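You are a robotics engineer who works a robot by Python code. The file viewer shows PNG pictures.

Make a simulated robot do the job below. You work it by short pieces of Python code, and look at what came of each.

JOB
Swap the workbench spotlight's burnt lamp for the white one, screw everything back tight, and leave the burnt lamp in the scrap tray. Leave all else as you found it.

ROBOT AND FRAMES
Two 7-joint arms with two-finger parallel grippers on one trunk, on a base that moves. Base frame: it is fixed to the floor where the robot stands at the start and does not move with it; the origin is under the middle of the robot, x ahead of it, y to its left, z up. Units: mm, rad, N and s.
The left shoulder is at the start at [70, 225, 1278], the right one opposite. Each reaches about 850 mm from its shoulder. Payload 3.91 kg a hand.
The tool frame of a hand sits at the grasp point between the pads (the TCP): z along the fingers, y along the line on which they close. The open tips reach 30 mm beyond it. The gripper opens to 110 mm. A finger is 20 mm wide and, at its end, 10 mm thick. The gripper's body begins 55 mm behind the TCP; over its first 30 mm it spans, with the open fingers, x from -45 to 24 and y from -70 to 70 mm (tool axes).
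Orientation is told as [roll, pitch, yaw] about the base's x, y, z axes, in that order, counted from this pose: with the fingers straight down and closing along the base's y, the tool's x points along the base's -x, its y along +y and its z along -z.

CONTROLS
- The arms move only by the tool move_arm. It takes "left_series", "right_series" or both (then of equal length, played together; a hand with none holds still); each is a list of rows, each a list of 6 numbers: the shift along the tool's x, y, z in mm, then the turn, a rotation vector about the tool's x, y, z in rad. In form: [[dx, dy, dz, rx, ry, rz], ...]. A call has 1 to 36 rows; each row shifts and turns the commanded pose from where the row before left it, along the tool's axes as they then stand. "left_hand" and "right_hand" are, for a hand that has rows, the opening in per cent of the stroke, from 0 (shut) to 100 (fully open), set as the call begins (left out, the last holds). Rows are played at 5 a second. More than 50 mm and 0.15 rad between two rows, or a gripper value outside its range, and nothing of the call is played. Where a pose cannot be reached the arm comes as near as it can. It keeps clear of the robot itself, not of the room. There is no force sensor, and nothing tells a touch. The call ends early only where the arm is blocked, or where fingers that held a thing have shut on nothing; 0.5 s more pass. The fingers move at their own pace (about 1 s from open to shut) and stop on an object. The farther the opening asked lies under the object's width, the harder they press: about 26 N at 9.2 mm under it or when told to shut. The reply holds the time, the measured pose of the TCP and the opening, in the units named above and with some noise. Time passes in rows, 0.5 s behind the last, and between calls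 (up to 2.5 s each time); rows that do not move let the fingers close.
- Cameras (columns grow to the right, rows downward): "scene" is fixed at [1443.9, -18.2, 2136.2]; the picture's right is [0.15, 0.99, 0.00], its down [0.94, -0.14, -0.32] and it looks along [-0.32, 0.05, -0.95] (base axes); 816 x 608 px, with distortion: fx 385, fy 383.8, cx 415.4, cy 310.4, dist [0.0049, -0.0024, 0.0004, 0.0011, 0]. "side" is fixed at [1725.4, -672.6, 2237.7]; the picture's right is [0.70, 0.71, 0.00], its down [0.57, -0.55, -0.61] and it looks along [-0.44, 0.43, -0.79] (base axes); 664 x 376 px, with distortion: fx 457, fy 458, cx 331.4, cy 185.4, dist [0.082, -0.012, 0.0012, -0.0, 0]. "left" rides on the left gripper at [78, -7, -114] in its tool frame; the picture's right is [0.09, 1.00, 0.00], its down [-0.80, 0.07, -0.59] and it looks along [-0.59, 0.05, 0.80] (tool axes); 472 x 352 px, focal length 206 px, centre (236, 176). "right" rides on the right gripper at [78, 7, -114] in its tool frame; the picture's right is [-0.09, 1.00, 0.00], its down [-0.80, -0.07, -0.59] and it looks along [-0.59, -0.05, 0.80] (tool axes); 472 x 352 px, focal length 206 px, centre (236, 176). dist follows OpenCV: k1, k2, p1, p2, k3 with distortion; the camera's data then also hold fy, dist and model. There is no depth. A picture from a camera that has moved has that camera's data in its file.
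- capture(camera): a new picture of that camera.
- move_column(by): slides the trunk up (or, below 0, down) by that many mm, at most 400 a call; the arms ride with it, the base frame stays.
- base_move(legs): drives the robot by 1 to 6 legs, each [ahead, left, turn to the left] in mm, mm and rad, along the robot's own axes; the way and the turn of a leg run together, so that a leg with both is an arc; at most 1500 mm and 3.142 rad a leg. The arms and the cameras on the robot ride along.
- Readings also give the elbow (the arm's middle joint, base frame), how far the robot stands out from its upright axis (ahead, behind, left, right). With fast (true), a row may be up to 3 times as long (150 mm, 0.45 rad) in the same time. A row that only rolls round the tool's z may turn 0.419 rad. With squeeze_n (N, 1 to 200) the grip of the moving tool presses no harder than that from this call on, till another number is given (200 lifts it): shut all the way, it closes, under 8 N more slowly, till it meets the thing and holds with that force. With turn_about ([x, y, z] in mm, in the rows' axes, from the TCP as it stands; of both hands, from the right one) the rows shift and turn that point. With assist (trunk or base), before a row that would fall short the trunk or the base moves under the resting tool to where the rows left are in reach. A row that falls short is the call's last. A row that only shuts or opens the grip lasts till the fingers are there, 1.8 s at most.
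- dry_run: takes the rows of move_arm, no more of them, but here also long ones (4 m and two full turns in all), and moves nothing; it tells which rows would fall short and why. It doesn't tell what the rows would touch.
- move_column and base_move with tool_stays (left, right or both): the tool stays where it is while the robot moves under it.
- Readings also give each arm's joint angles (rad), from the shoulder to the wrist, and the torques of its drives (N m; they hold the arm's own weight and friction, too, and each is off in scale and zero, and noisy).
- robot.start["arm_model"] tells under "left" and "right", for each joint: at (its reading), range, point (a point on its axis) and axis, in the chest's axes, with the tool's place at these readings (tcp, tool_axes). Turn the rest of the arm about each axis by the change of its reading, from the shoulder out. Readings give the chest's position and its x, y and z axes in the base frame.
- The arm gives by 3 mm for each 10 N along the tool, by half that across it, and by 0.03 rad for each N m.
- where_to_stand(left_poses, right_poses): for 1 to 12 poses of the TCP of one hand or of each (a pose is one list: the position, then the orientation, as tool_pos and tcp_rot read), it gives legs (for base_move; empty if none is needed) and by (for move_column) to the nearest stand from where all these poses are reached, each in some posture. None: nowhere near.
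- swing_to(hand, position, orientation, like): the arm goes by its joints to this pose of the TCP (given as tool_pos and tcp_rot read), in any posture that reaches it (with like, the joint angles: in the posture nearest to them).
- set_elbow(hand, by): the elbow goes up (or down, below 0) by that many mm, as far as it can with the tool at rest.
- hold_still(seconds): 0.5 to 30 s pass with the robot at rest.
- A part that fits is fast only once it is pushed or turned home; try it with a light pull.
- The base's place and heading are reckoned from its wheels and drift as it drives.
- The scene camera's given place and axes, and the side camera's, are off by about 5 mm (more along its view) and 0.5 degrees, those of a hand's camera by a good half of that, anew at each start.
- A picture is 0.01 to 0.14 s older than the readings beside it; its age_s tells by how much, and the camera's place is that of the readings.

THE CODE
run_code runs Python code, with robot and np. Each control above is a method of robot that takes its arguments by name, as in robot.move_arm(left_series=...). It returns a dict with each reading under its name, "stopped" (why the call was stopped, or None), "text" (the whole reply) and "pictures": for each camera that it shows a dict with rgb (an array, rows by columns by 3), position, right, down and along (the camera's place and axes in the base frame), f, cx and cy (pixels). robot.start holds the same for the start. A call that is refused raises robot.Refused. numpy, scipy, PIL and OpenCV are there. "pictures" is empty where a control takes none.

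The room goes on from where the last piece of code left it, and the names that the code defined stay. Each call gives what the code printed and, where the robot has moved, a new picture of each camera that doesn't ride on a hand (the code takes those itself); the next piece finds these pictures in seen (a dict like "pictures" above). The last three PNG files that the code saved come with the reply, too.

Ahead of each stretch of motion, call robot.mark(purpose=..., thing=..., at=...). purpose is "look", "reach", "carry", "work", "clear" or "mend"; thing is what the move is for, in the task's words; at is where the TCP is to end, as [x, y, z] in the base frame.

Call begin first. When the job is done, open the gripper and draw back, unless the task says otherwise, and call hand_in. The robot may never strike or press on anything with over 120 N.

Request:
begin()

```text
The code runs in /workdir/runs/start0.
clock: 0.0
left_tool_pos: [476.8, 172.5, 1210.8]
left_tcp_rot: [0.0, 0.001, 0.0]
left_finger_gap: 110.0
left_joint angles: [2.428, 0.555, -2.1, 1.719, -1.463, 0.689, 2.578]
left_joint torques: [13.69, -2.16, 7.68, -5.08, -0.23, 0.07, -0.25]
left_elbow: [250.5, 368.1, 1471.0]
right_tool_pos: [451.8, -186.6, 1235.2]
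right_tcp_rot: [0.0, 0.001, 0.001]
right_finger_gap: 109.8
right_joint angles: [-0.567, 2.552, 0.97, 1.806, -1.454, 0.775, 2.578]
right_joint torques: [13.15, 1.95, 5.84, -4.78, -0.04, 0.08, 0.08]
right_elbow: [215.8, -378.0, 1491.8]
trunk travel left (down, up): [-773.0, 167.0]
robot x, y, heading: [-0.6, -2.4, -0.003]
stands out: [529.0, 265.0, 446.0, 456.0]
chest position: [4.4, 0.2, 1278.2]
chest axes: [[1.0, 0.0, -0.0039], [0.0, 1.0, 0.0001], [0.0039, -0.0001, 1.0]]
at 0 s; pictures: scene, side
```

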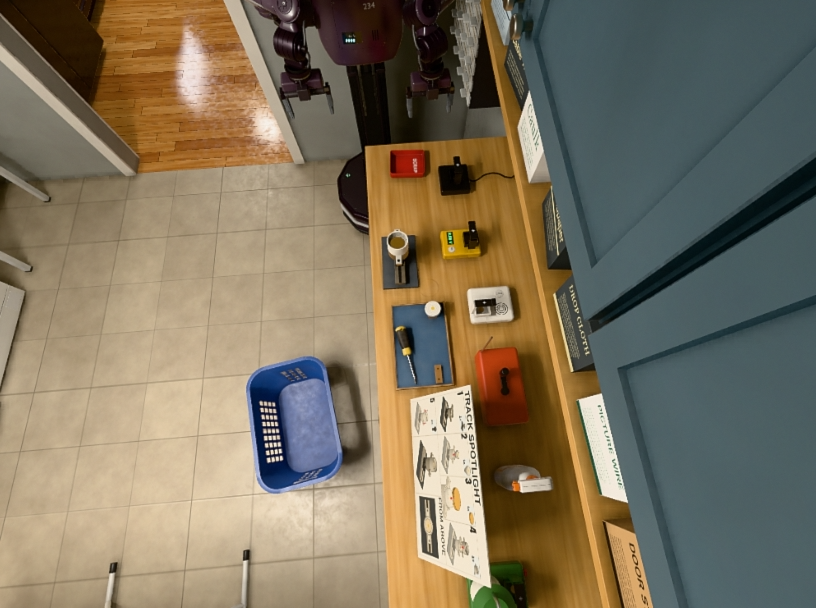

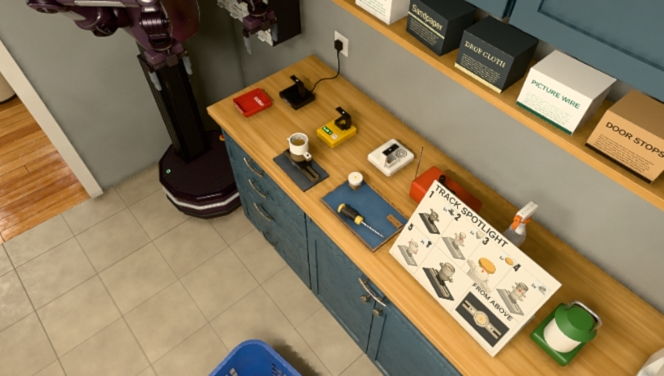

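```python
import numpy as np, cv2, os
from PIL import Image
print(robot.start.keys())
print(robot.start['text'])
print(robot.start['arm_model'])
P=robot.start['pictures']
for k,v in P.items():
    print(k,{a:(b if a!='rgb' else b.shape) for a,b in v.items()})
def crop(img,x0,y0,x1,y1,s,name,rot=0):
    im=Image.fromarray(img[y0:y1,x0:x1]).resize(((x1-x0)*s,(y1-y0)*s),Image.LANCZOS)
    if rot: im=im.rotate(rot,expand=True)
    im.save(name)
crop(P['scene']['rgb'],400,375,510,595,7,'a.png',90)
crop(P['side']['rgb'],380,170,570,365,6,'b.png')
crop(P['scene']['rgb'],360,130,540,400,5,'c.png')
```

```text
dict_keys(['stopped', 'text', 'clock', 'left_tool_pos', 'left_tcp_rot', 'left_finger_gap', 'left_joint angles', 'left_joint torques', 'left_elbow', 'right_tool_pos', 'right_tcp_rot', 'right_finger_gap', 'right_joint angles', 'right_joint torques', 'right_elbow', 'trunk travel left (down, up)', 'robot x, y, heading', 'stands out', 'chest position', 'chest axes', 'pictures', 'arm_model'])
clock: 0.0
left_tool_pos: [476.8, 172.5, 1210.8]
left_tcp_rot: [0.0, 0.001, 0.0]
left_finger_gap: 110.0
left_joint angles: [2.428, 0.555, -2.1, 1.719, -1.463, 0.689, 2.578]
left_joint torques: [13.69, -2.16, 7.68, -5.08, -0.23, 0.07, -0.25]
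left_elbow: [250.5, 368.1, 1471.0]
right_tool_pos: [451.8, -186.6, 1235.2]
right_tcp_rot: [0.0, 0.001, 0.001]
right_finger_gap: 109.8
right_joint angles: [-0.567, 2.552, 0.97, 1.806, -1.454, 0.775, 2.578]
right_joint torques: [13.15, 1.95, 5.84, -4.78, -0.04, 0.08, 0.08]
right_elbow: [215.8, -378.0, 1491.8]
trunk travel left (down, up): [-773.0, 167.0]
robot x, y, heading: [-0.6, -2.4, -0.003]
stands out: [529.0, 265.0, 446.0, 456.0]
chest position: [4.4, 0.2, 1278.2]
chest axes: [[1.0, 0.0, -0.0039], [0.0, 1.0, 0.0001], [0.0039, -0.0001, 1.0]]
{'left': {'at': [2.42845, 0.55484, -2.10033, 1.7195, -1.46206, 0.68888, 2.57785], 'range': [[-1.15192, 2.96706], [-0.40143, 2.56563], [-2.56563, 2.56563], [0.03491, 2.51327], [-1.46608, 1.46608], [-2.00713, 2.00713], [-3.00197, 3.00197]], 'point': [[65.0, 155.1, 0.4], [65.0, 225.1, 0.4], [114.8, 272.5, 58.5], [244.6, 368.5, 194.3], [425.7, 147.7, 184.4], [466.4, 173.2, 126.8], [466.8, 173.2, 71.8]], 'axis': [[0.0, -1.0, 0.0001], [-0.7589, 0.0001, 0.6512], [-0.5535, -0.5268, -0.645], [0.4816, 0.4294, -0.764], [-0.6481, -0.4123, -0.6403], [-0.5342, 0.8454, -0.0037], [-0.007, -0.0001, 1.0]], 'slides': [False, False, False, False, False, False, False], 'tcp': [467.8, 173.2, -63.2], 'tool_axes': [[-1.0, 0.0002, -0.007], [0.0002, 1.0, 0.0001], [0.007, 0.0001, -1.0]]}, 'right': {'at': [-0.56671, 2.55202, 0.97093, 1.80572, -1.45456, 0.7751, 2.57872], 'range': [[-1.15192, 2.96706], [-0.40143, 2.56563], [-2.56563, 2.56563], [0.03491, 2.51327], [-1.46608, 1.46608], [-2.00713, 2.00713], [-3.00197, 3.00197]], 'point': [[65.0, -154.9, 0.5], [65.0, -224.9, 0.5], [104.9, -274.9, 63.7], [212.5, -378.0, 213.1], [395.2, -158.6, 204.7], [440.0, -186.6, 151.4], [440.3, -186.6, 96.4]], 'axis': [[0.0, -1.0, 0.0001], [-0.8458, 0.0, 0.5335], [0.4434, -0.556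, 0.703], [-0.5307, 0.4692, 0.7058], [0.5994, -0.381, 0.7039], [0.5336, 0.8457, 0.0034], [0.0067, -0.0002, -1.0]], 'slides': [False, False, False, False, False, False, False], 'tcp': [441.2, -186.6, -38.6], 'tool_axes': [[-1.0, 0.0, -0.0067], [0.0, 1.0, -0.0002], [0.0067, -0.0002, -1.0]]}}
scene {'position': array([1443.9,  -18.2, 2136.2]), 'right': array([0.1511, 0.9885, 0.    ]), 'down': array([ 0.935 , -0.1429, -0.3246]), 'along': array([-0.3209,  0.049 , -0.9458]), 'f': 385.0, 'cx': 415.4, 'cy': 310.4, 'fy': 383.8, 'dist': array([ 0.0049, -0.0024,  0.0004,  0.0011,  0.    ]), 'model': 'radial', 'age_s': 0.042, 'rgb': (608, 816, 3)}
right {'position': array([ 373.4, -180.5, 1348.6]), 'right': array([ 8.830e-02,  9.961e-01, -8.000e-04]), 'down': array([ 0.8016, -0.0706,  0.5937]), 'along': array([ 0.5913, -0.053 , -0.8047]), 'f': 206.2, 'cx': 236.0, 'cy': 176.0, 'age_s': 0.051, 'rgb': (352, 472, 3)}
left {'position': array([ 399.8,  167.4, 1325.6]), 'right': array([-8.740e-02,  9.961e-01,  1.000e-04]), 'down': array([0.8022, 0.0704, 0.593 ]), 'along': array([ 0.5906,  0.0519, -0.8053]), 'f': 206.2, 'cx': 236.0, 'cy': 176.0, 'age_s': 0.033, 'rgb': (352, 472, 3)}
side {'position': array([1725.4, -672.6, 2237.7]), 'right': array([0.6993, 0.7148, 0.    ]), 'down': array([ 0.5659, -0.5537, -0.6109]), 'along': array([-0.4367,  0.4272, -0.7917]), 'f': 457.0, 'cx': 331.4, 'cy': 185.4, 'fy': 458.0, 'dist': array([ 0.082 , -0.012 ,  0.0012, -0.    ,  0.    ]), 'model': 'radial', 'age_s': 0.022, 'rgb': (376, 664, 3)}
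at 0 s; pictures: a.png, b.png, c.png
```

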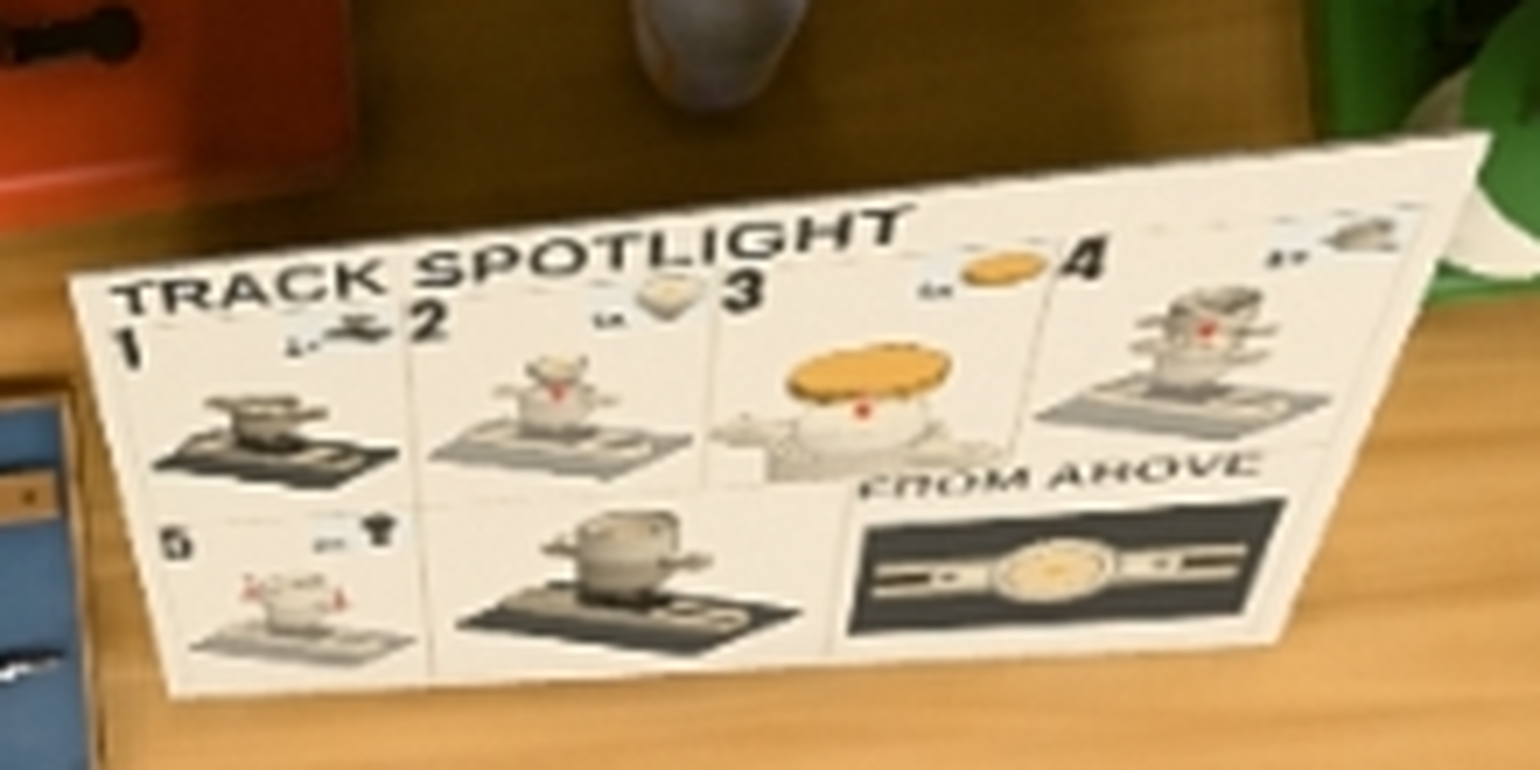

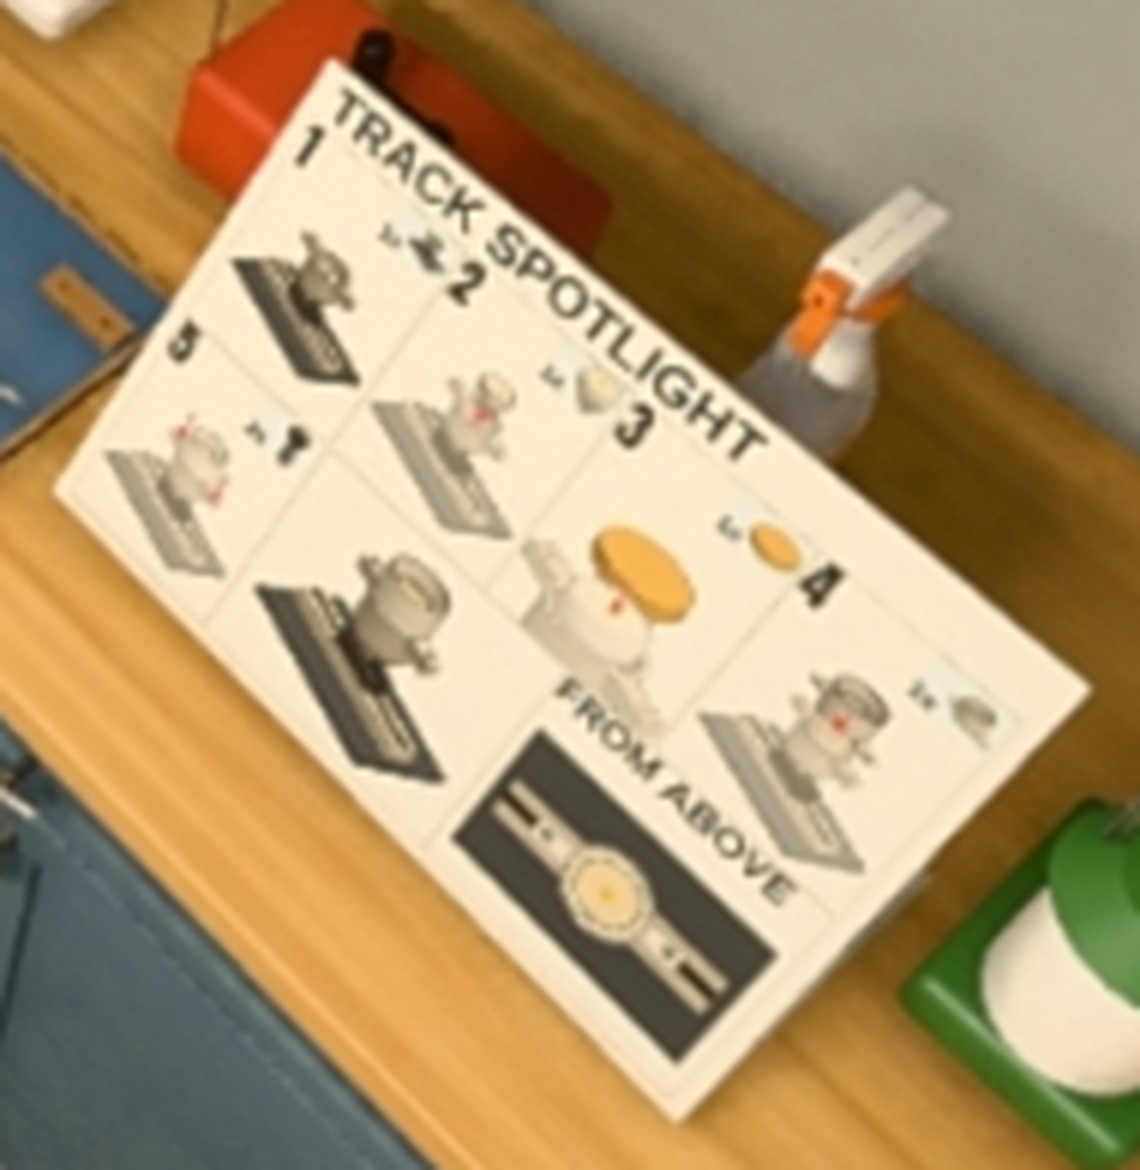

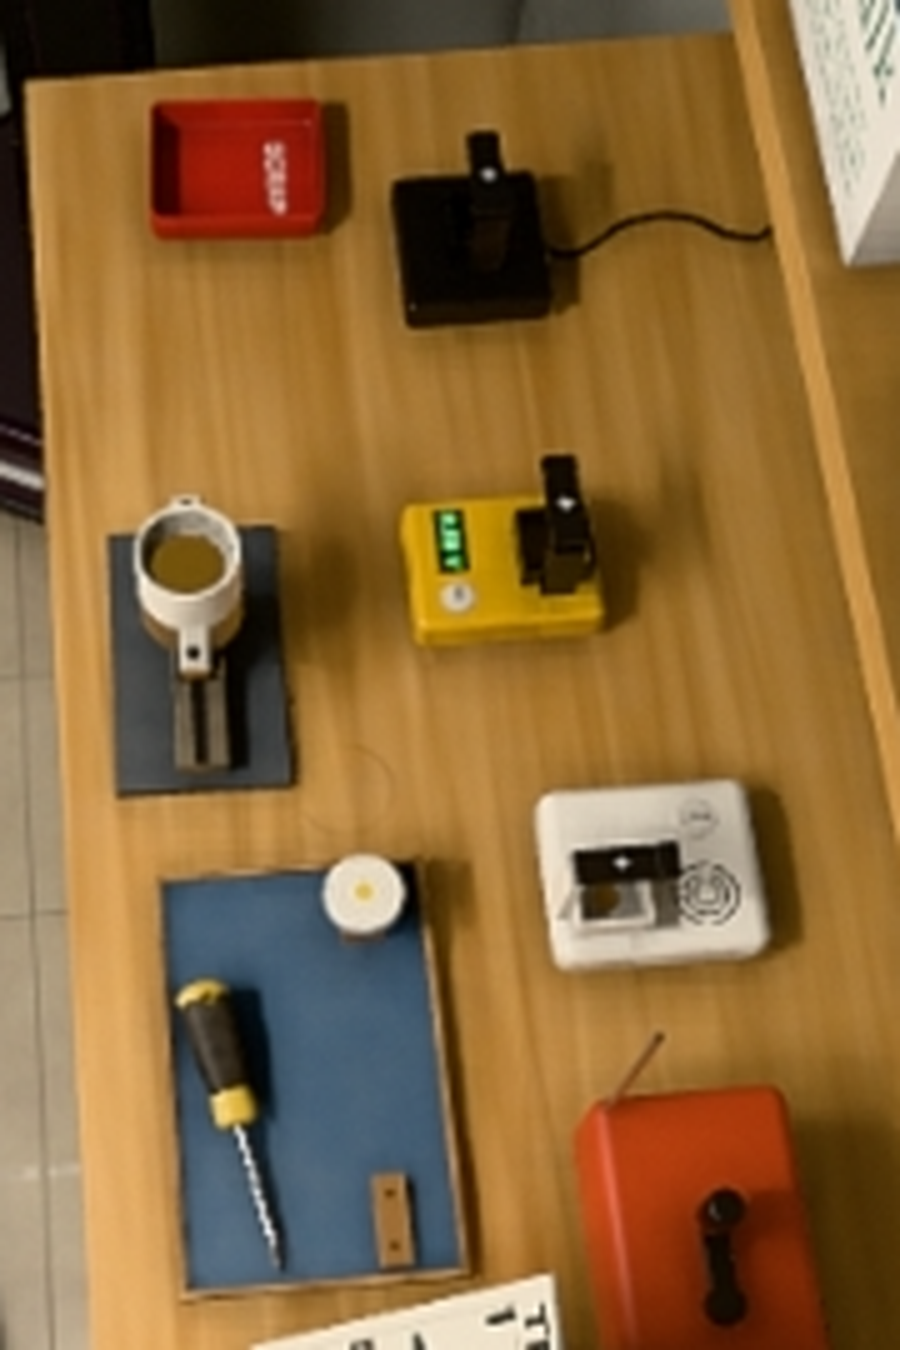

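```python
def cap(cam,n=1):
    ims=[]
    for i in range(n):
        r=robot.capture(camera=cam); p=r['pictures'][cam]; ims.append(p['rgb'].astype(np.float32))
    p=dict(p); p['rgb']=np.clip(np.mean(ims,0)+.5,0,255).astype(np.uint8); p['r']=r
    return p
S=cap('scene',6); D=cap('side',6); L=cap('left'); R=cap('right')
print(S['r']['text'])
crop(D['rgb'],215,65,435,265,6,'a.png')
Image.fromarray(np.hstack([L['rgb'],R['rgb']])).resize((1888,704),Image.LANCZOS).save('b.png')
crop(S['rgb'],370,215,470,400,8,'c.png')
```

```text
taken
at 0 s; pictures: a.png, b.png, c.png
```

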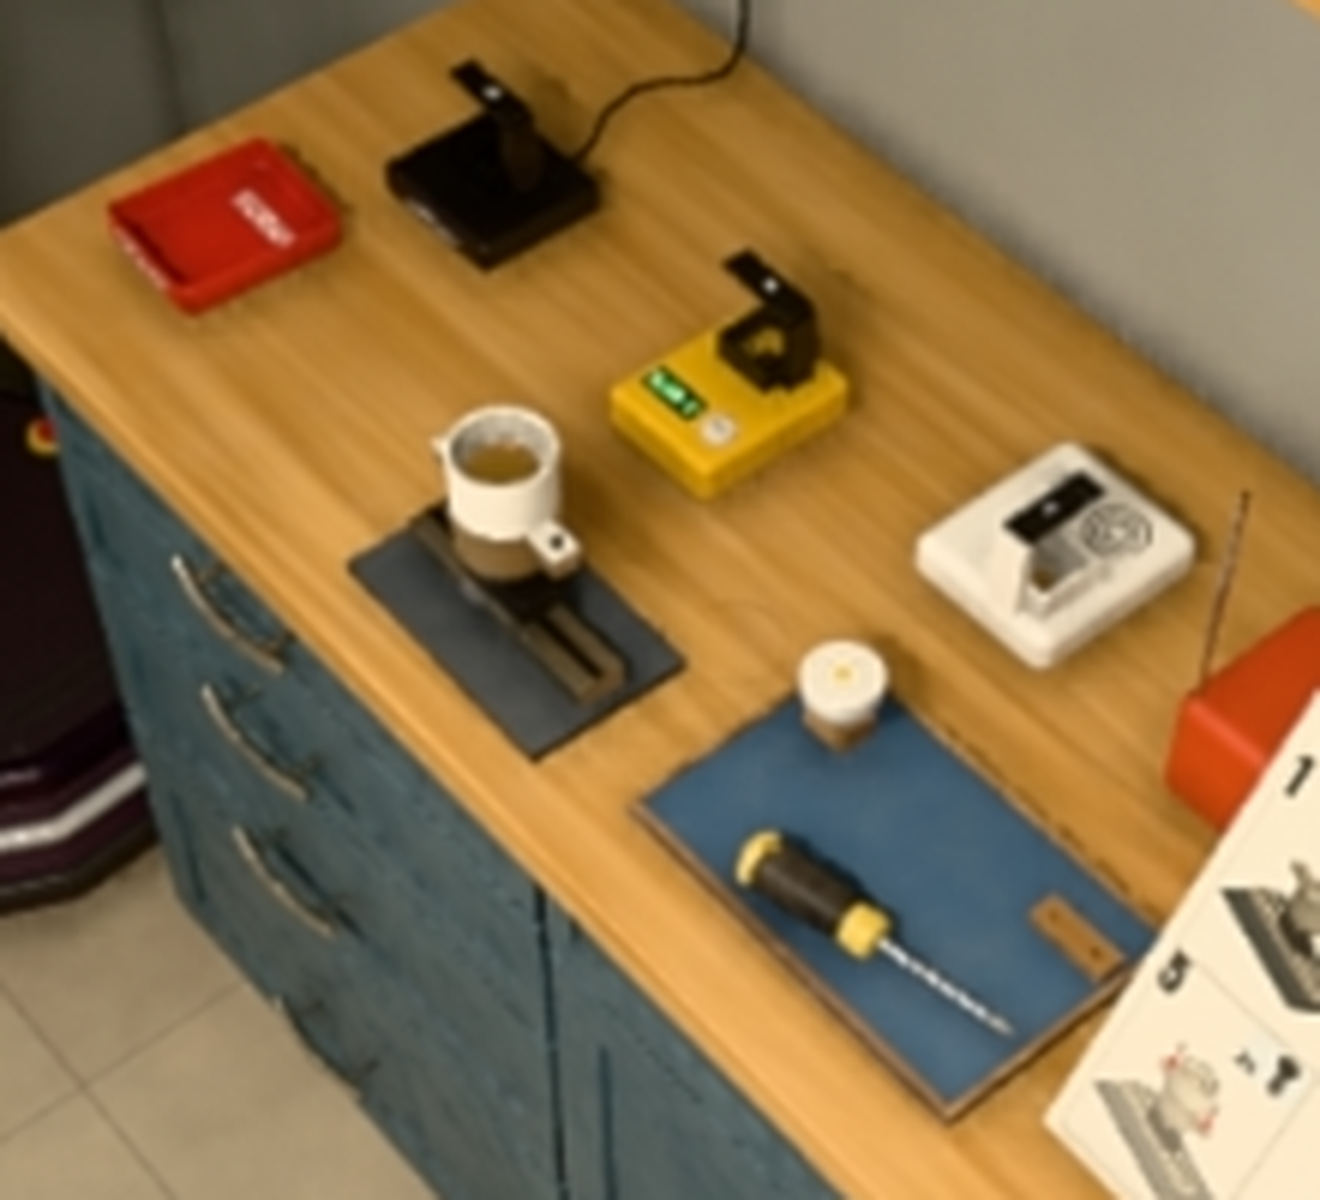

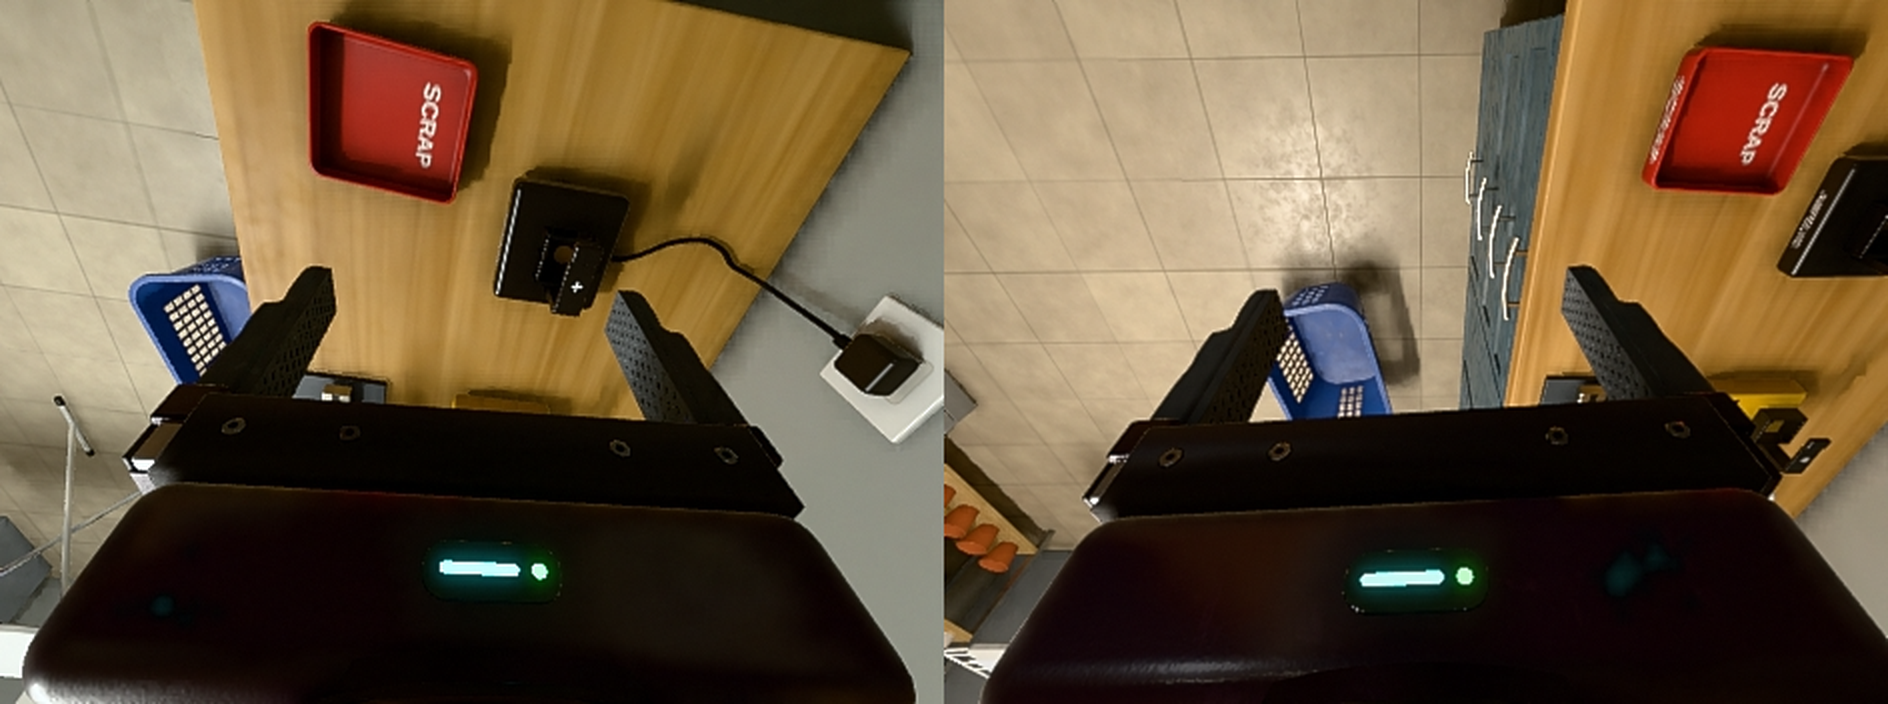

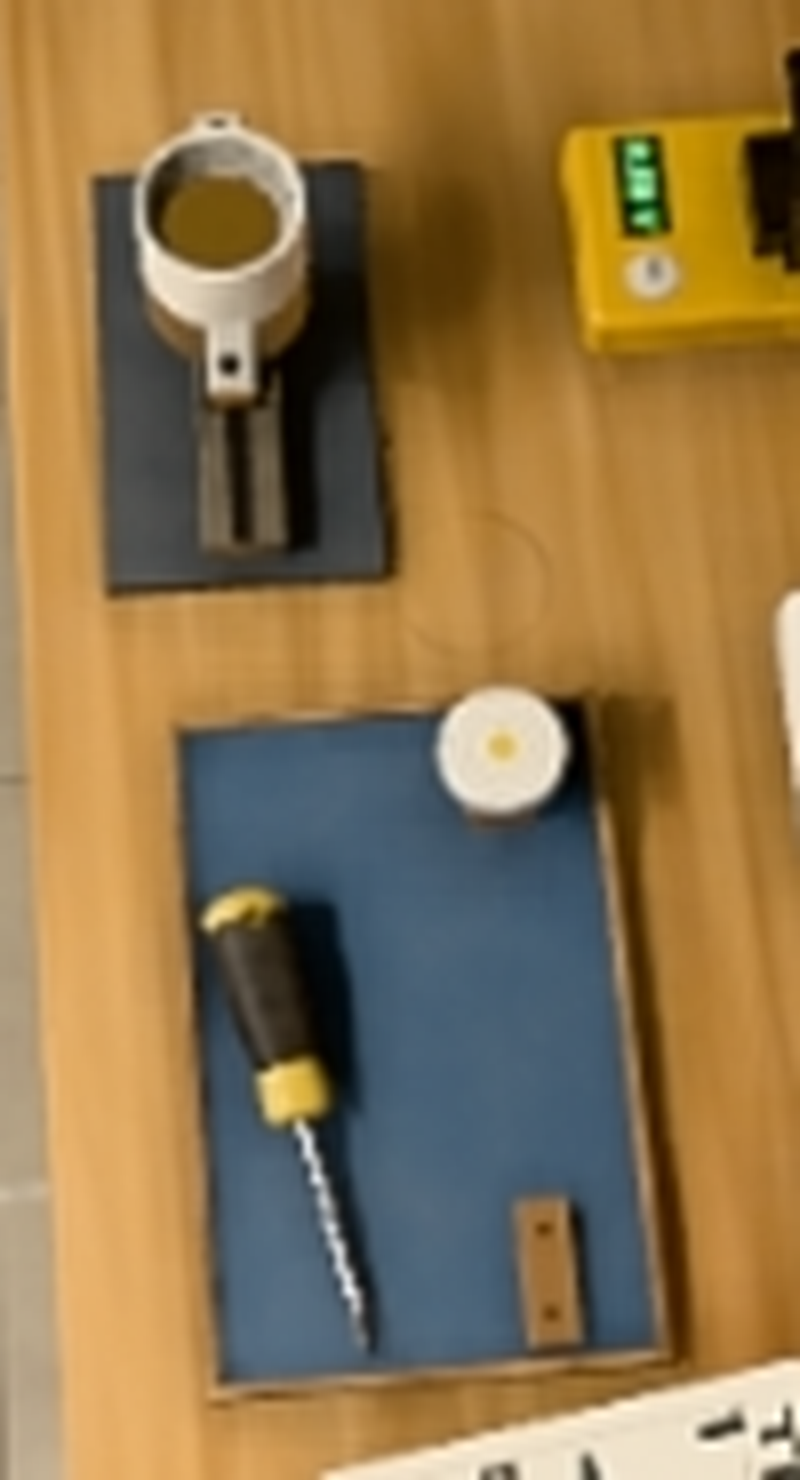

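```python
from scipy.spatial.transform import Rotation as Rot
np.set_printoptions(precision=2,suppress=True,linewidth=160)
def ray(p,u,v):
    fx=p['f']; fy=p.get('fy',fx)
    if 'dist' in p:
        K=np.array([[fx,0,p['cx']],[0,fy,p['cy']],[0,0,1]])
        x,y=cv2.undistortPoints(np.array([[[u,v]]],float),K,np.array(p['dist'],float))[0,0]
    else: x=(u-p['cx'])/fx; y=(v-p['cy'])/fy
    d=np.array(p['right'])*x+np.array(p['down'])*y+np.array(p['along'])
    return np.array(p['position'],float),d/np.linalg.norm(d)
def proj(p,X):
    X=np.atleast_2d(np.array(X,float))-p['position']
    c=np.stack([X@p['right'],X@p['down'],X@p['along']],1)
    fx=p['f']; fy=p.get('fy',fx)
    K=np.array([[fx,0,p['cx']],[0,fy,p['cy']],[0,0,1]],float)
    uv,_=cv2.projectPoints(c,np.zeros(3),np.zeros(3),K,np.array(p.get('dist',np.zeros(5)),float))
    return uv[:,0] if len(uv)>1 else uv[0,0]
def tri(*obs):
    A=np.zeros((3,3)); b=np.zeros(3); rs=[]
    for p,u,v in obs:
        o,d=ray(p,u,v); M=np.eye(3)-np.outer(d,d); A+=M; b+=M@o; rs.append((o,M))
    X=np.linalg.solve(A,b)
    return X,np.array([np.linalg.norm(M@(X-o)) for o,M in rs])
def onz(p,u,v,z):
    o,d=ray(p,u,v); return o+d*(z-o[2])/d[2]
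sc=lambda x,y:(S,370+x/8-.5,215+y/8-.5)
sd=lambda x,y:(D,215+x/6-.5,65+y/6-.5)
for n,a,b in [('cap top',(220,198),(503,448)),('screw near',(229,363),(556,542)),('filter',(220,222),(503,466)),('lamp',(502,746),(843,673)),('plate c1',(108,590),(535,757)),('plate c2',(388,577),(685,660)),('plate c3',(94,178),(350,568)),
  ('hole1',(544,1228),(1055,917)),('hole2',(551,1312),(1096,953)),('tip',(371,1355),(1015,1032)),('shaft0',(299,1122),(880,942)),('tray c',(215,1395),(948,1118)),('tray c',(178,728),(636,802)),('hand end',(243,905),(757,858))]:
    print(n,*tri(sc(*a),sd(*b)))
sc2=lambda x,y:(S,360+x/5-.5,130+y/5-.5)
print('scrap',tri(sc2(238,160),sd(226,215)))
print('corner',tri(sc2(26,82),(D,207,108)))
for uv in [(365,146),(387,600),(505,138),(597,600)]: print(onz(S,*uv,900))
for uv in [(247,380),(326,357),(343,470),(262,493)]: print('basket',onz(S,*uv,250))
for uv in [(295,163),(137,175),(246,552),(113,565),(338,160),(48,199),(30,268)]: print('floor',onz(S,*uv,0))
```

```text
cap top [ 847.22   17.39 1070.01] [6.38 6.38]
screw near [ 897.85   11.89 1031.38] [5.09 5.09]
filter [ 848.54   16.16 1055.66] [5.33 5.33]
lamp [1051.73   98.49  969.28] [4.52 4.52]
plate c1 [940.66 -50.72 920.52] [4.86 4.86]
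plate c2 [950.01  67.73 917.63] [3.36 3.36]
plate c3 [743.04 -31.97 917.86] [6.84 6.84]
hole1 [1236.58   86.05  919.45] [3.27 3.27]
hole2 [1269.98   82.87  921.76] [3.07 3.07]
tip [1274.95    9.83  924.71] [1.58 1.58]
shaft0 [1182.21   -3.96  930.43] [3.6 3.6]
tray c [1280.84  -52.28  914.23] [2.82 2.82]
tray c [1006.36  -29.46  918.43] [4.85 4.85]
hand end [1091.11  -13.11  930.72] [5.07 5.07]
scrap (array([452.92, 103.59, 942.76]), array([6.92, 6.92]))
corner (array([337.86, -46.9 , 921.42]), array([7.98, 7.98]))
[308.19 -47.9  900.  ]
[1829.76 -155.2   900.  ]
[354.09 511.13 900.  ]
[1913.97  402.86  900.  ]
basket [1035.4  -786.94  250.  ]
basket [ 979.64 -397.24  250.  ]
basket [1512.12 -360.87  250.  ]
basket [1552.16 -725.96  250.  ]
floor [-448.37 -552.79    0.  ]
floor [ -509.85 -1600.91     0.  ]
floor [1815.59 -901.99    0.  ]
floor [ 1774.15 -1531.34     0.  ]
floor [-429.13 -263.28    0.  ]
floor [ -404.99 -2160.02     0.  ]
floor [   91.61 -2191.42     0.  ]
at 0 s; pictures: none, as the robot has not moved
```

```python
img=S['rgb'].copy(); img2=D['rgb'].copy()
def draw(p,img,pts,s,x0,y0,col=(0,255,0),closed=True):
    uv=(np.atleast_2d(proj(p,pts))+.5-[x0,y0])*s
    cv2.polylines(img,[np.round(uv*16).astype(np.int32)],closed,col,1,cv2.LINE_AA,4)
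def big(p,x0,y0,x1,y1,s):
    return np.array(Image.fromarray(p['rgb'][y0:y1,x0:x1]).resize(((x1-x0)*s,(y1-y0)*s),Image.LANCZOS))
def circ(c,r,n=48):
    t=np.linspace(0,2*np.pi,n); return np.array(c)+np.stack([r*np.cos(t),r*np.sin(t),0*t],1)
a=big(S,220,0,520,520,3)
for z in (30,200): draw(S,a,circ([0,0,z],265),3,220,0)
Image.fromarray(a).save('a.png')
b=big(D,60,0,420,376,4)
for z in (30,200): draw(D,b,circ([0,0,z],265),4,60,0)
Image.fromarray(b).save('b.png')
```

```text
at 0 s; pictures: a.png, b.png
```

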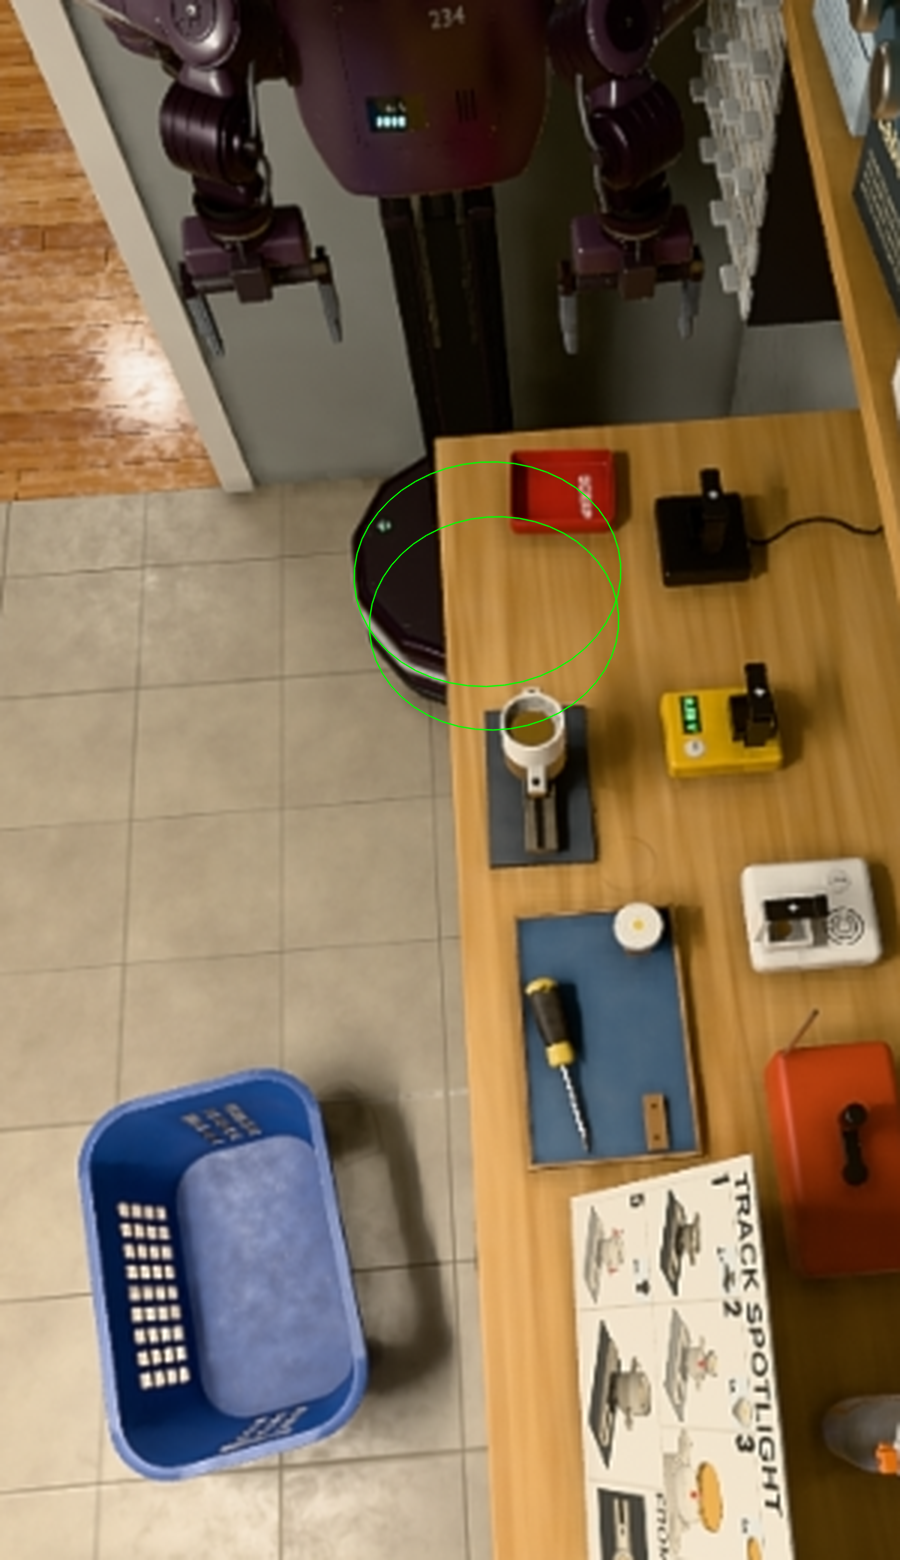

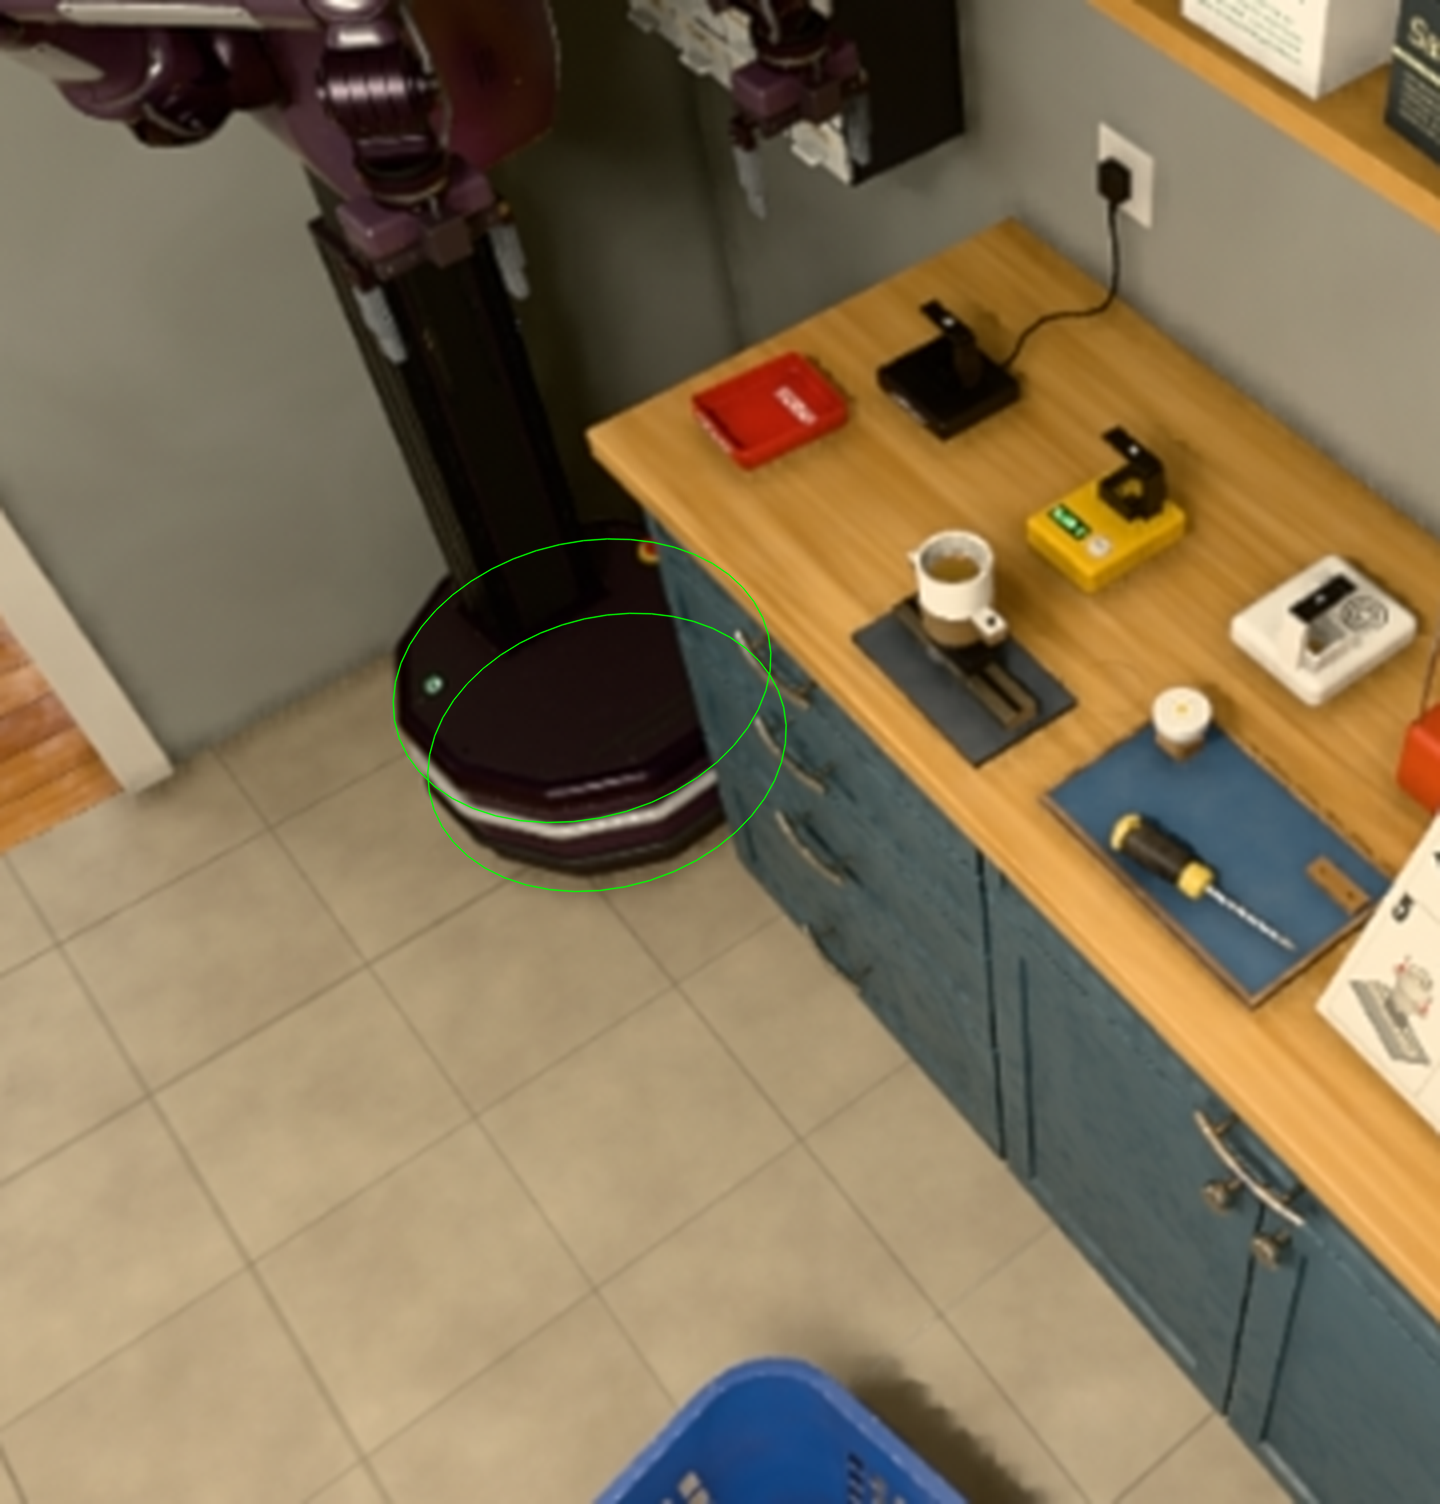

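```python
s3=lambda x,y:(S,220+x/3-.5,y/3-.5); d4=lambda x,y:(D,60+x/4-.5,y/4-.5)
print('basket corner',tri(s3(297,1075),d4(785,1358)))
for xy in [(297,1075),(250,1068),(180,1088),(110,1115),(80,1170),(320,1110),(345,1250)]: print(onz(*s3(*xy),270))
for xy in [(745,865),(1000,1158),(1230,1415)]: print('cab bottom',onz(*d4(*xy),0),onz(*d4(*xy),100))
for xy in [(590,432),(1000,850),(1440,1295)]: print('edge',onz(*d4(*xy),915))
for uv in [(481,0),(500,100),(545,300),(597,560)]: print('shelf',onz(S,*uv,1300),onz(S,*uv,1400))
for uv in [(333,0),(500,105),(660,207)]: print('shelf',onz(D,*uv,1300),onz(D,*uv,1400))
AM=robot.start['arm_model']
def fk(h,q,pts=False):
    m=AM[h]; T=np.eye(4); out=[]; axs=[]
    for i in range(7):
        a=np.array(m['axis'][i]); a=a/np.linalg.norm(a); p=np.array(m['point'][i])
        out.append(T[:3,:3]@p+T[:3,3]); axs.append(T[:3,:3]@a)
        Rm=Rot.from_rotvec(a*(q[i]-m['at'][i])).as_matrix(); M=np.eye(4); M[:3,:3]=Rm; M[:3,3]=p-Rm@p
        T=T@M
    pos=T[:3,:3]@np.array(m['tcp'])+T[:3,3]; Rt=T[:3,:3]@np.array(m['tool_axes']).T
    return (pos,Rt,np.array(out),np.array(axs)) if pts else (pos,Rt)
R0=np.diag([-1.,1,-1])
def rpy2R(r): return Rot.from_euler('xyz',r).as_matrix()@R0
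def R2rpy(R): return Rot.from_matrix(R@R0.T).as_euler('xyz')
for h in('left','right'): print(fk(h,AM[h]['at'],True))
```

```text
basket corner (array([ 995.08, -425.09,  272.87]), array([11.48, 11.48]))
[ 983.16 -430.01  270.  ]
[ 959.76 -505.53  270.  ]
[ 975.82 -620.47  270.  ]
[1003.22 -734.29  270.  ]
[1084.96 -783.19  270.  ]
[1046.62 -397.15  270.  ]
[1272.42 -375.39  270.  ]
cab bottom [300.04  18.97   0.  ] [363.74 -11.93 100.  ]
cab bottom [900.1  -25.98   0.  ] [936.98 -54.88 100.  ]
cab bottom [1332.15  -50.07    0.  ] [1349.73  -77.89  100.  ]
edge [340.   -43.17 915.  ]
edge [1026.04  -95.6   915.  ]
edge [1542.11 -130.85  915.  ]
shelf [ 159.35  387.54 1300.  ] [ 312.97  339.02 1400.  ]
shelf [ 573.2   356.06 1300.  ] [ 677.33  311.3  1400.  ]
shelf [1180.22  325.46 1300.  ] [1211.75  284.36 1400.  ]
shelf [1701.11  285.81 1300.  ] [1670.35  249.46 1400.  ]
shelf [ 593.05  443.49 1300.  ] [ 713.8   324.47 1400.  ]
shelf [1342.3   399.18 1300.  ] [1383.15  284.88 1400.  ]
shelf [1809.71  355.37 1300.  ] [1800.72  245.74 1400.  ]
(array([467.8, 173.2, -63.2]), array([[-1.  ,  0.  ,  0.01],
       [ 0.  ,  1.  ,  0.  ],
       [-0.01,  0.  , -1.  ]]), array([[ 65. , 155.1,   0.4],
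       [ 65. , 225.1,   0.4],
       [114.8, 272.5,  58.5],
       [244.6, 368.5, 194.3],
       [425.7, 147.7, 184.4],
       [466.4, 173.2, 126.8],
       [466.8, 173.2,  71.8]]), array([[ 0.  , -1.  ,  0.  ],
       [-0.76,  0.  ,  0.65],
       [-0.55, -0.53, -0.65],
       [ 0.48,  0.43, -0.76],
       [-0.65, -0.41, -0.64],
       [-0.53,  0.85, -0.  ],
       [-0.01, -0.  ,  1.  ]]))
(array([ 441.2, -186.6,  -38.6]), array([[-1.  ,  0.  ,  0.01],
       [ 0.  ,  1.  , -0.  ],
       [-0.01, -0.  , -1.  ]]), array([[  65. , -154.9,    0.5],
       [  65. , -224.9,    0.5],
       [ 104.9, -274.9,   63.7],
       [ 212.5, -378. ,  213.1],
       [ 395.2, -158.6,  204.7],
       [ 440. , -186.6,  151.4],
       [ 440.3, -186.6,   96.4]]), array([[ 0.  , -1.  ,  0.  ],
       [-0.85,  0.  ,  0.53],
       [ 0.44, -0.56,  0.7 ],
       [-0.53,  0.47,  0.71],
       [ 0.6 , -0.38,  0.7 ],
       [ 0.53,  0.85,  0.  ],
       [ 0.01, -0.  , -1.  ]]))
at 0 s; pictures: none, as the robot has not moved
```

```python
sa=lambda x,y:(S,510-y/7-.5,375+x/7-.5)
sb=lambda x,y:(D,380+x/6-.5,170+y/6-.5)
print('sheet TL',tri(sa(70,276),sb(332,58))); print('sheet BL',tri(sa(172,698),sb(55,490))); print('sheet TR',tri(sa(1490,130),sb(1093,690)))
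print('antenna',tri(sc2(661,1036),sd(1246,493)))
from scipy.optimize import least_squares
def ik(h,pos,Rt,q0,stand,w=0.02):
    x,y,th,z=stand; Rb=Rot.from_euler('z',th).as_matrix()
    p=Rb.T@(np.array(pos,float)-[x,y,z])-[5,0,0]; Rl=Rb.T@Rt
    rg=np.array(AM[h]['range']); q0=np.clip(q0,rg[:,0]+.011,rg[:,1]-.011)
    def f(q):
        a,b=fk(h,q); return np.r_[(a-p)/100,Rot.from_matrix(b@Rl.T).as_rotvec()*2,w*(q-q0)]
    s=least_squares(f,q0,bounds=(rg[:,0]+.01,rg[:,1]-.01))
    el=fk(h,s.x,True)[2][3]
    return s.x,round(np.linalg.norm(s.fun[:3])*100,1),round(np.linalg.norm(s.fun[3:6])/2,3),Rb@el+[x,y,z]
Ry=lambda a:Rot.from_euler('y',a).as_matrix(); Rz=lambda a:Rot.from_euler('z',a).as_matrix(); Rx=lambda a:Rot.from_euler('x',a).as_matrix()
for h in ('left','right'):
    pts=fk(h,AM[h]['at'],True)[2]; 
    print(max(np.linalg.norm(fk(h,[0,0,0,e,0,0,0],True)[2][5]-pts[1]) for e in np.linspace(0.035,1,30)))
for st in [(660,-385,1.5,1278),(660,-385,1.4,1330)]:
    print(st)
    qr=np.array(AM['right']['at']); qr[6]=1; ql=np.array(AM['left']['at']); ql[6]=1
    for n,p,Rt in [('driver',(1165,-6,945),Rz(3.26)@R0),('hand',(720,0,1200),Ry(.785)@Rz(3.14)@R0),('cap',(848,17,1075),Rz(3.05)@R0),('lamp',(1052,98,980),Rz(3.05)@R0),('block',(1270,83,960),Rz(1.5)@R0),('scrap',(460,95,980),Rz(3.05)@R0)]:
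        print('R',n,*ik('right',p,Rt,qr,st))
    for n,p,Rt in [('hand',(680,0,1220),Ry(-.785)@R0),('s1',(800,22,1190),R0),('s2',(898,12,1190),R0)]:
        print('L',n,*ik('left',p,Rt,ql,st))
```

```text
sheet TL (array([1332.5 ,  137.46, 1171.46]), array([2.74, 2.74]))
sheet BL (array([1318.39,  -15.23,  914.05]), array([3.05, 3.05]))
sheet TR (array([1756.7 ,   95.9 , 1169.11]), array([0.32, 0.32]))
antenna (array([1219.63,  219.06, 1163.95]), array([3.88, 3.88]))
661.2886534122564
661.1772747652998
(660, -385, 1.5, 1278)
R driver [-0.78  1.93  0.31  1.68 -1.05  0.2   0.16] 0.0 0.0 [1173.74 -265.43 1343.99]
R hand [-0.95  2.16  1.23  2.18 -0.67  0.61  1.53] 0.0 0.0 [1137.19 -200.82 1380.82]
R cap [-0.87  2.49  0.95  2.09 -1.17  0.39  1.36] 0.0 0.0 [1071.49 -151.34 1429.97]
R lamp [-1.04  2.32  0.61  1.58 -1.02  0.35  0.71] 0.0 0.0 [1113.79 -160.52 1373.45]
R block [-1.14  2.29  0.28  1.03 -0.81  0.69  1.84] 0.1 0.001 [1124.75 -161.94 1345.31]
R scrap [-1.14  2.56  1.05  2.11 -0.49  0.07  1.57] 215.7 0.674 [1056.97 -107.62 1378.34]
L hand [ 2.14  0.94 -1.75  2.22 -0.72  0.48  1.73] 0.0 0.0 [ 222.11 -124.19 1380.85]
L s1 [ 2.26 -0.14 -1.8   1.38 -1.38  0.73  1.59] 0.0 0.0 [ 518.12  -79.86 1462.73]
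L s2 [ 2.41 -0.39 -1.98  1.21 -0.98  0.96  1.85] 9.8 0.07 [ 584.25 -128.34 1475.09]
(660, -385, 1.4, 1330)
R driver [-1.12  2.17  0.43  1.57 -0.81  0.25  0.26] 0.0 0.0 [1159.92 -235.82 1391.79]
R hand [-1.12  2.32  1.24  2.12 -0.61  0.52  1.42] 0.0 0.0 [1131.05 -199.29 1419.98]
R cap [-1.14  2.56  1.09  1.99 -1.19  0.23  1.29] 4.3 0.027 [1082.37 -148.68 1431.01]
R lamp [-1.14  2.56  0.5   1.5  -0.75  0.4   0.82] 4.9 0.024 [1088.92 -150.42 1421.64]
R block [-1.14  2.54 -0.07  1.19 -0.19  0.65  2.33] 24.3 0.082 [1100.32 -159.2  1415.88]
R scrap [-1.14  2.56  0.99  2.17 -0.4   0.03  1.47] 269.5 0.7 [1083.27 -148.61 1429.15]
L hand [ 2.17  1.09 -1.93  2.34 -0.68  0.35  1.67] 0.0 0.0 [ 218.46 -108.19 1412.35]
L s1 [ 2.15 -0.   -1.83  1.56 -1.32  0.59  1.73] 0.0 0.0 [ 511.32  -36.25 1491.11]
L s2 [ 2.14 -0.36 -1.88  1.13 -1.34  0.7   1.66] 0.0 0.0 [ 611.39  -74.34 1474.32]
at 0 s; pictures: none, as the robot has not moved
```

```python
def ikm(h,pos,Rt,q0,stand):
    x,y,th,z=stand; Rb=Rz(th)
    p=Rb.T@(np.array(pos,float)-[x,y,z])-[7,0,0]; Rl=Rb.T@Rt
    rg=np.array(AM[h]['range']); q0=np.clip(q0,rg[:,0]+.011,rg[:,1]-.011)
    def f(q):
        a,b=fk(h,q); m=np.minimum(q-rg[:,0],rg[:,1]-q)[:6]
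        return np.r_[(a-p)/100,Rot.from_matrix(b@Rl.T).as_rotvec()*2,0.01*np.exp(-m*5)]
    s=least_squares(f,q0,bounds=(rg[:,0]+.001,rg[:,1]-.001),max_nfev=60)
    m=np.minimum(s.x-rg[:,0],rg[:,1]-s.x)[:6].min(); e=np.linalg.norm(s.fun[:6])*100
    return s.x,(round(m,2) if e<1 else -round(e))
qr=np.array([-0.87,2.4,0.9,2,-1.1,0.4,1.3]); qr2=np.array([2.2,0.3,-2.0,1.5,-1.2,0.6,1.3]); ql=np.array([2.2,-.1,-1.8,1.4,-1.3,.7,1.6])
import time
t=time.time()
for th in (1.25,1.35,1.45):
  for z in (1250,1330):
    st=(668,-378,th,z); o=[]
    for n,p,Rt in [('cap',(848,17,1075),Rz(3.05)@R0),('s1',(800,22,1060),Rz(3.05)@R0),('blk',(1270,83,960),Rz(1.5)@R0)]:
        o.append((n,ikm('right',p,Rt,qr,st)[1],ikm('right',p,Rt,qr2,st)[1]))
    o.append(('scrap',ikm('right',(470,80,985),Rz(3.9)@R0,qr2,st)[1]))
    for n,p,Rt in [('Ls1',(800,22,1195),R0),('Ls2',(898,12,1195),R0)]:
        o.append((n,ikm('left',p,Rt,ql,st)[1]))
    print(st,[(a[0],)+tuple(float(b) for b in a[1:]) for a in o],round(time.time()-t))
```

```text
(668, -378, 1.25, 1250) [('cap', -35.0, 0.43), ('s1', -62.0, 0.47), ('blk', -21.0, 0.22), ('scrap', -84.0), ('Ls1', 0.39), ('Ls2', 0.23)] 0
(668, -378, 1.25, 1330) [('cap', -45.0, 0.43), ('s1', -75.0, 0.45), ('blk', -51.0, 0.24), ('scrap', -84.0), ('Ls1', 0.47), ('Ls2', 0.26)] 1
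(668, -378, 1.35, 1250) [('cap', -10.0, 0.4), ('s1', -36.0, 0.44), ('blk', 0.01, 0.22), ('scrap', -62.0), ('Ls1', 0.41), ('Ls2', 0.1)] 1
(668, -378, 1.35, 1330) [('cap', -19.0, 0.4), ('s1', -49.0, 0.43), ('blk', -29.0, 0.33), ('scrap', -63.0), ('Ls1', 0.44), ('Ls2', 0.13)] 2
(668, -378, 1.45, 1250) [('cap', 0.04, 0.36), ('s1', -11.0, 0.41), ('blk', 0.13, 0.21), ('scrap', -41.0), ('Ls1', 0.32), ('Ls2', -2.0)] 2
(668, -378, 1.45, 1330) [('cap', 0.01, 0.37), ('s1', -23.0, 0.41), ('blk', -13.0, 0.33), ('scrap', -42.0), ('Ls1', 0.33), ('Ls2', 0.0)] 2
at 0 s; pictures: none, as the robot has not moved
```

```python
S=cap('scene',12); D=cap('side',12)
def rect(p,cs,W=1700,H=1200):
    M=cv2.getPerspectiveTransform(np.float32(cs),np.float32([[0,0],[W,0],[W,H],[0,H]]))
    return cv2.warpPerspective(p['rgb'],M,(W,H),flags=cv2.INTER_LANCZOS4)
Image.fromarray(rect(D,[sb(332,58)[1:],sb(1093,690)[1:],sb(680,1122)[1:],sb(55,490)[1:]],1275,900)).save('a.png')
Image.fromarray(rect(S,[sa(70,276)[1:],sa(1490,130)[1:],sa(1277,645)[1:],sa(172,698)[1:]],1275,900)).save('b.png')
S0=S; D0=D; L0=L; Rr0=R
```

```text
at 0 s; pictures: a.png, b.png
```

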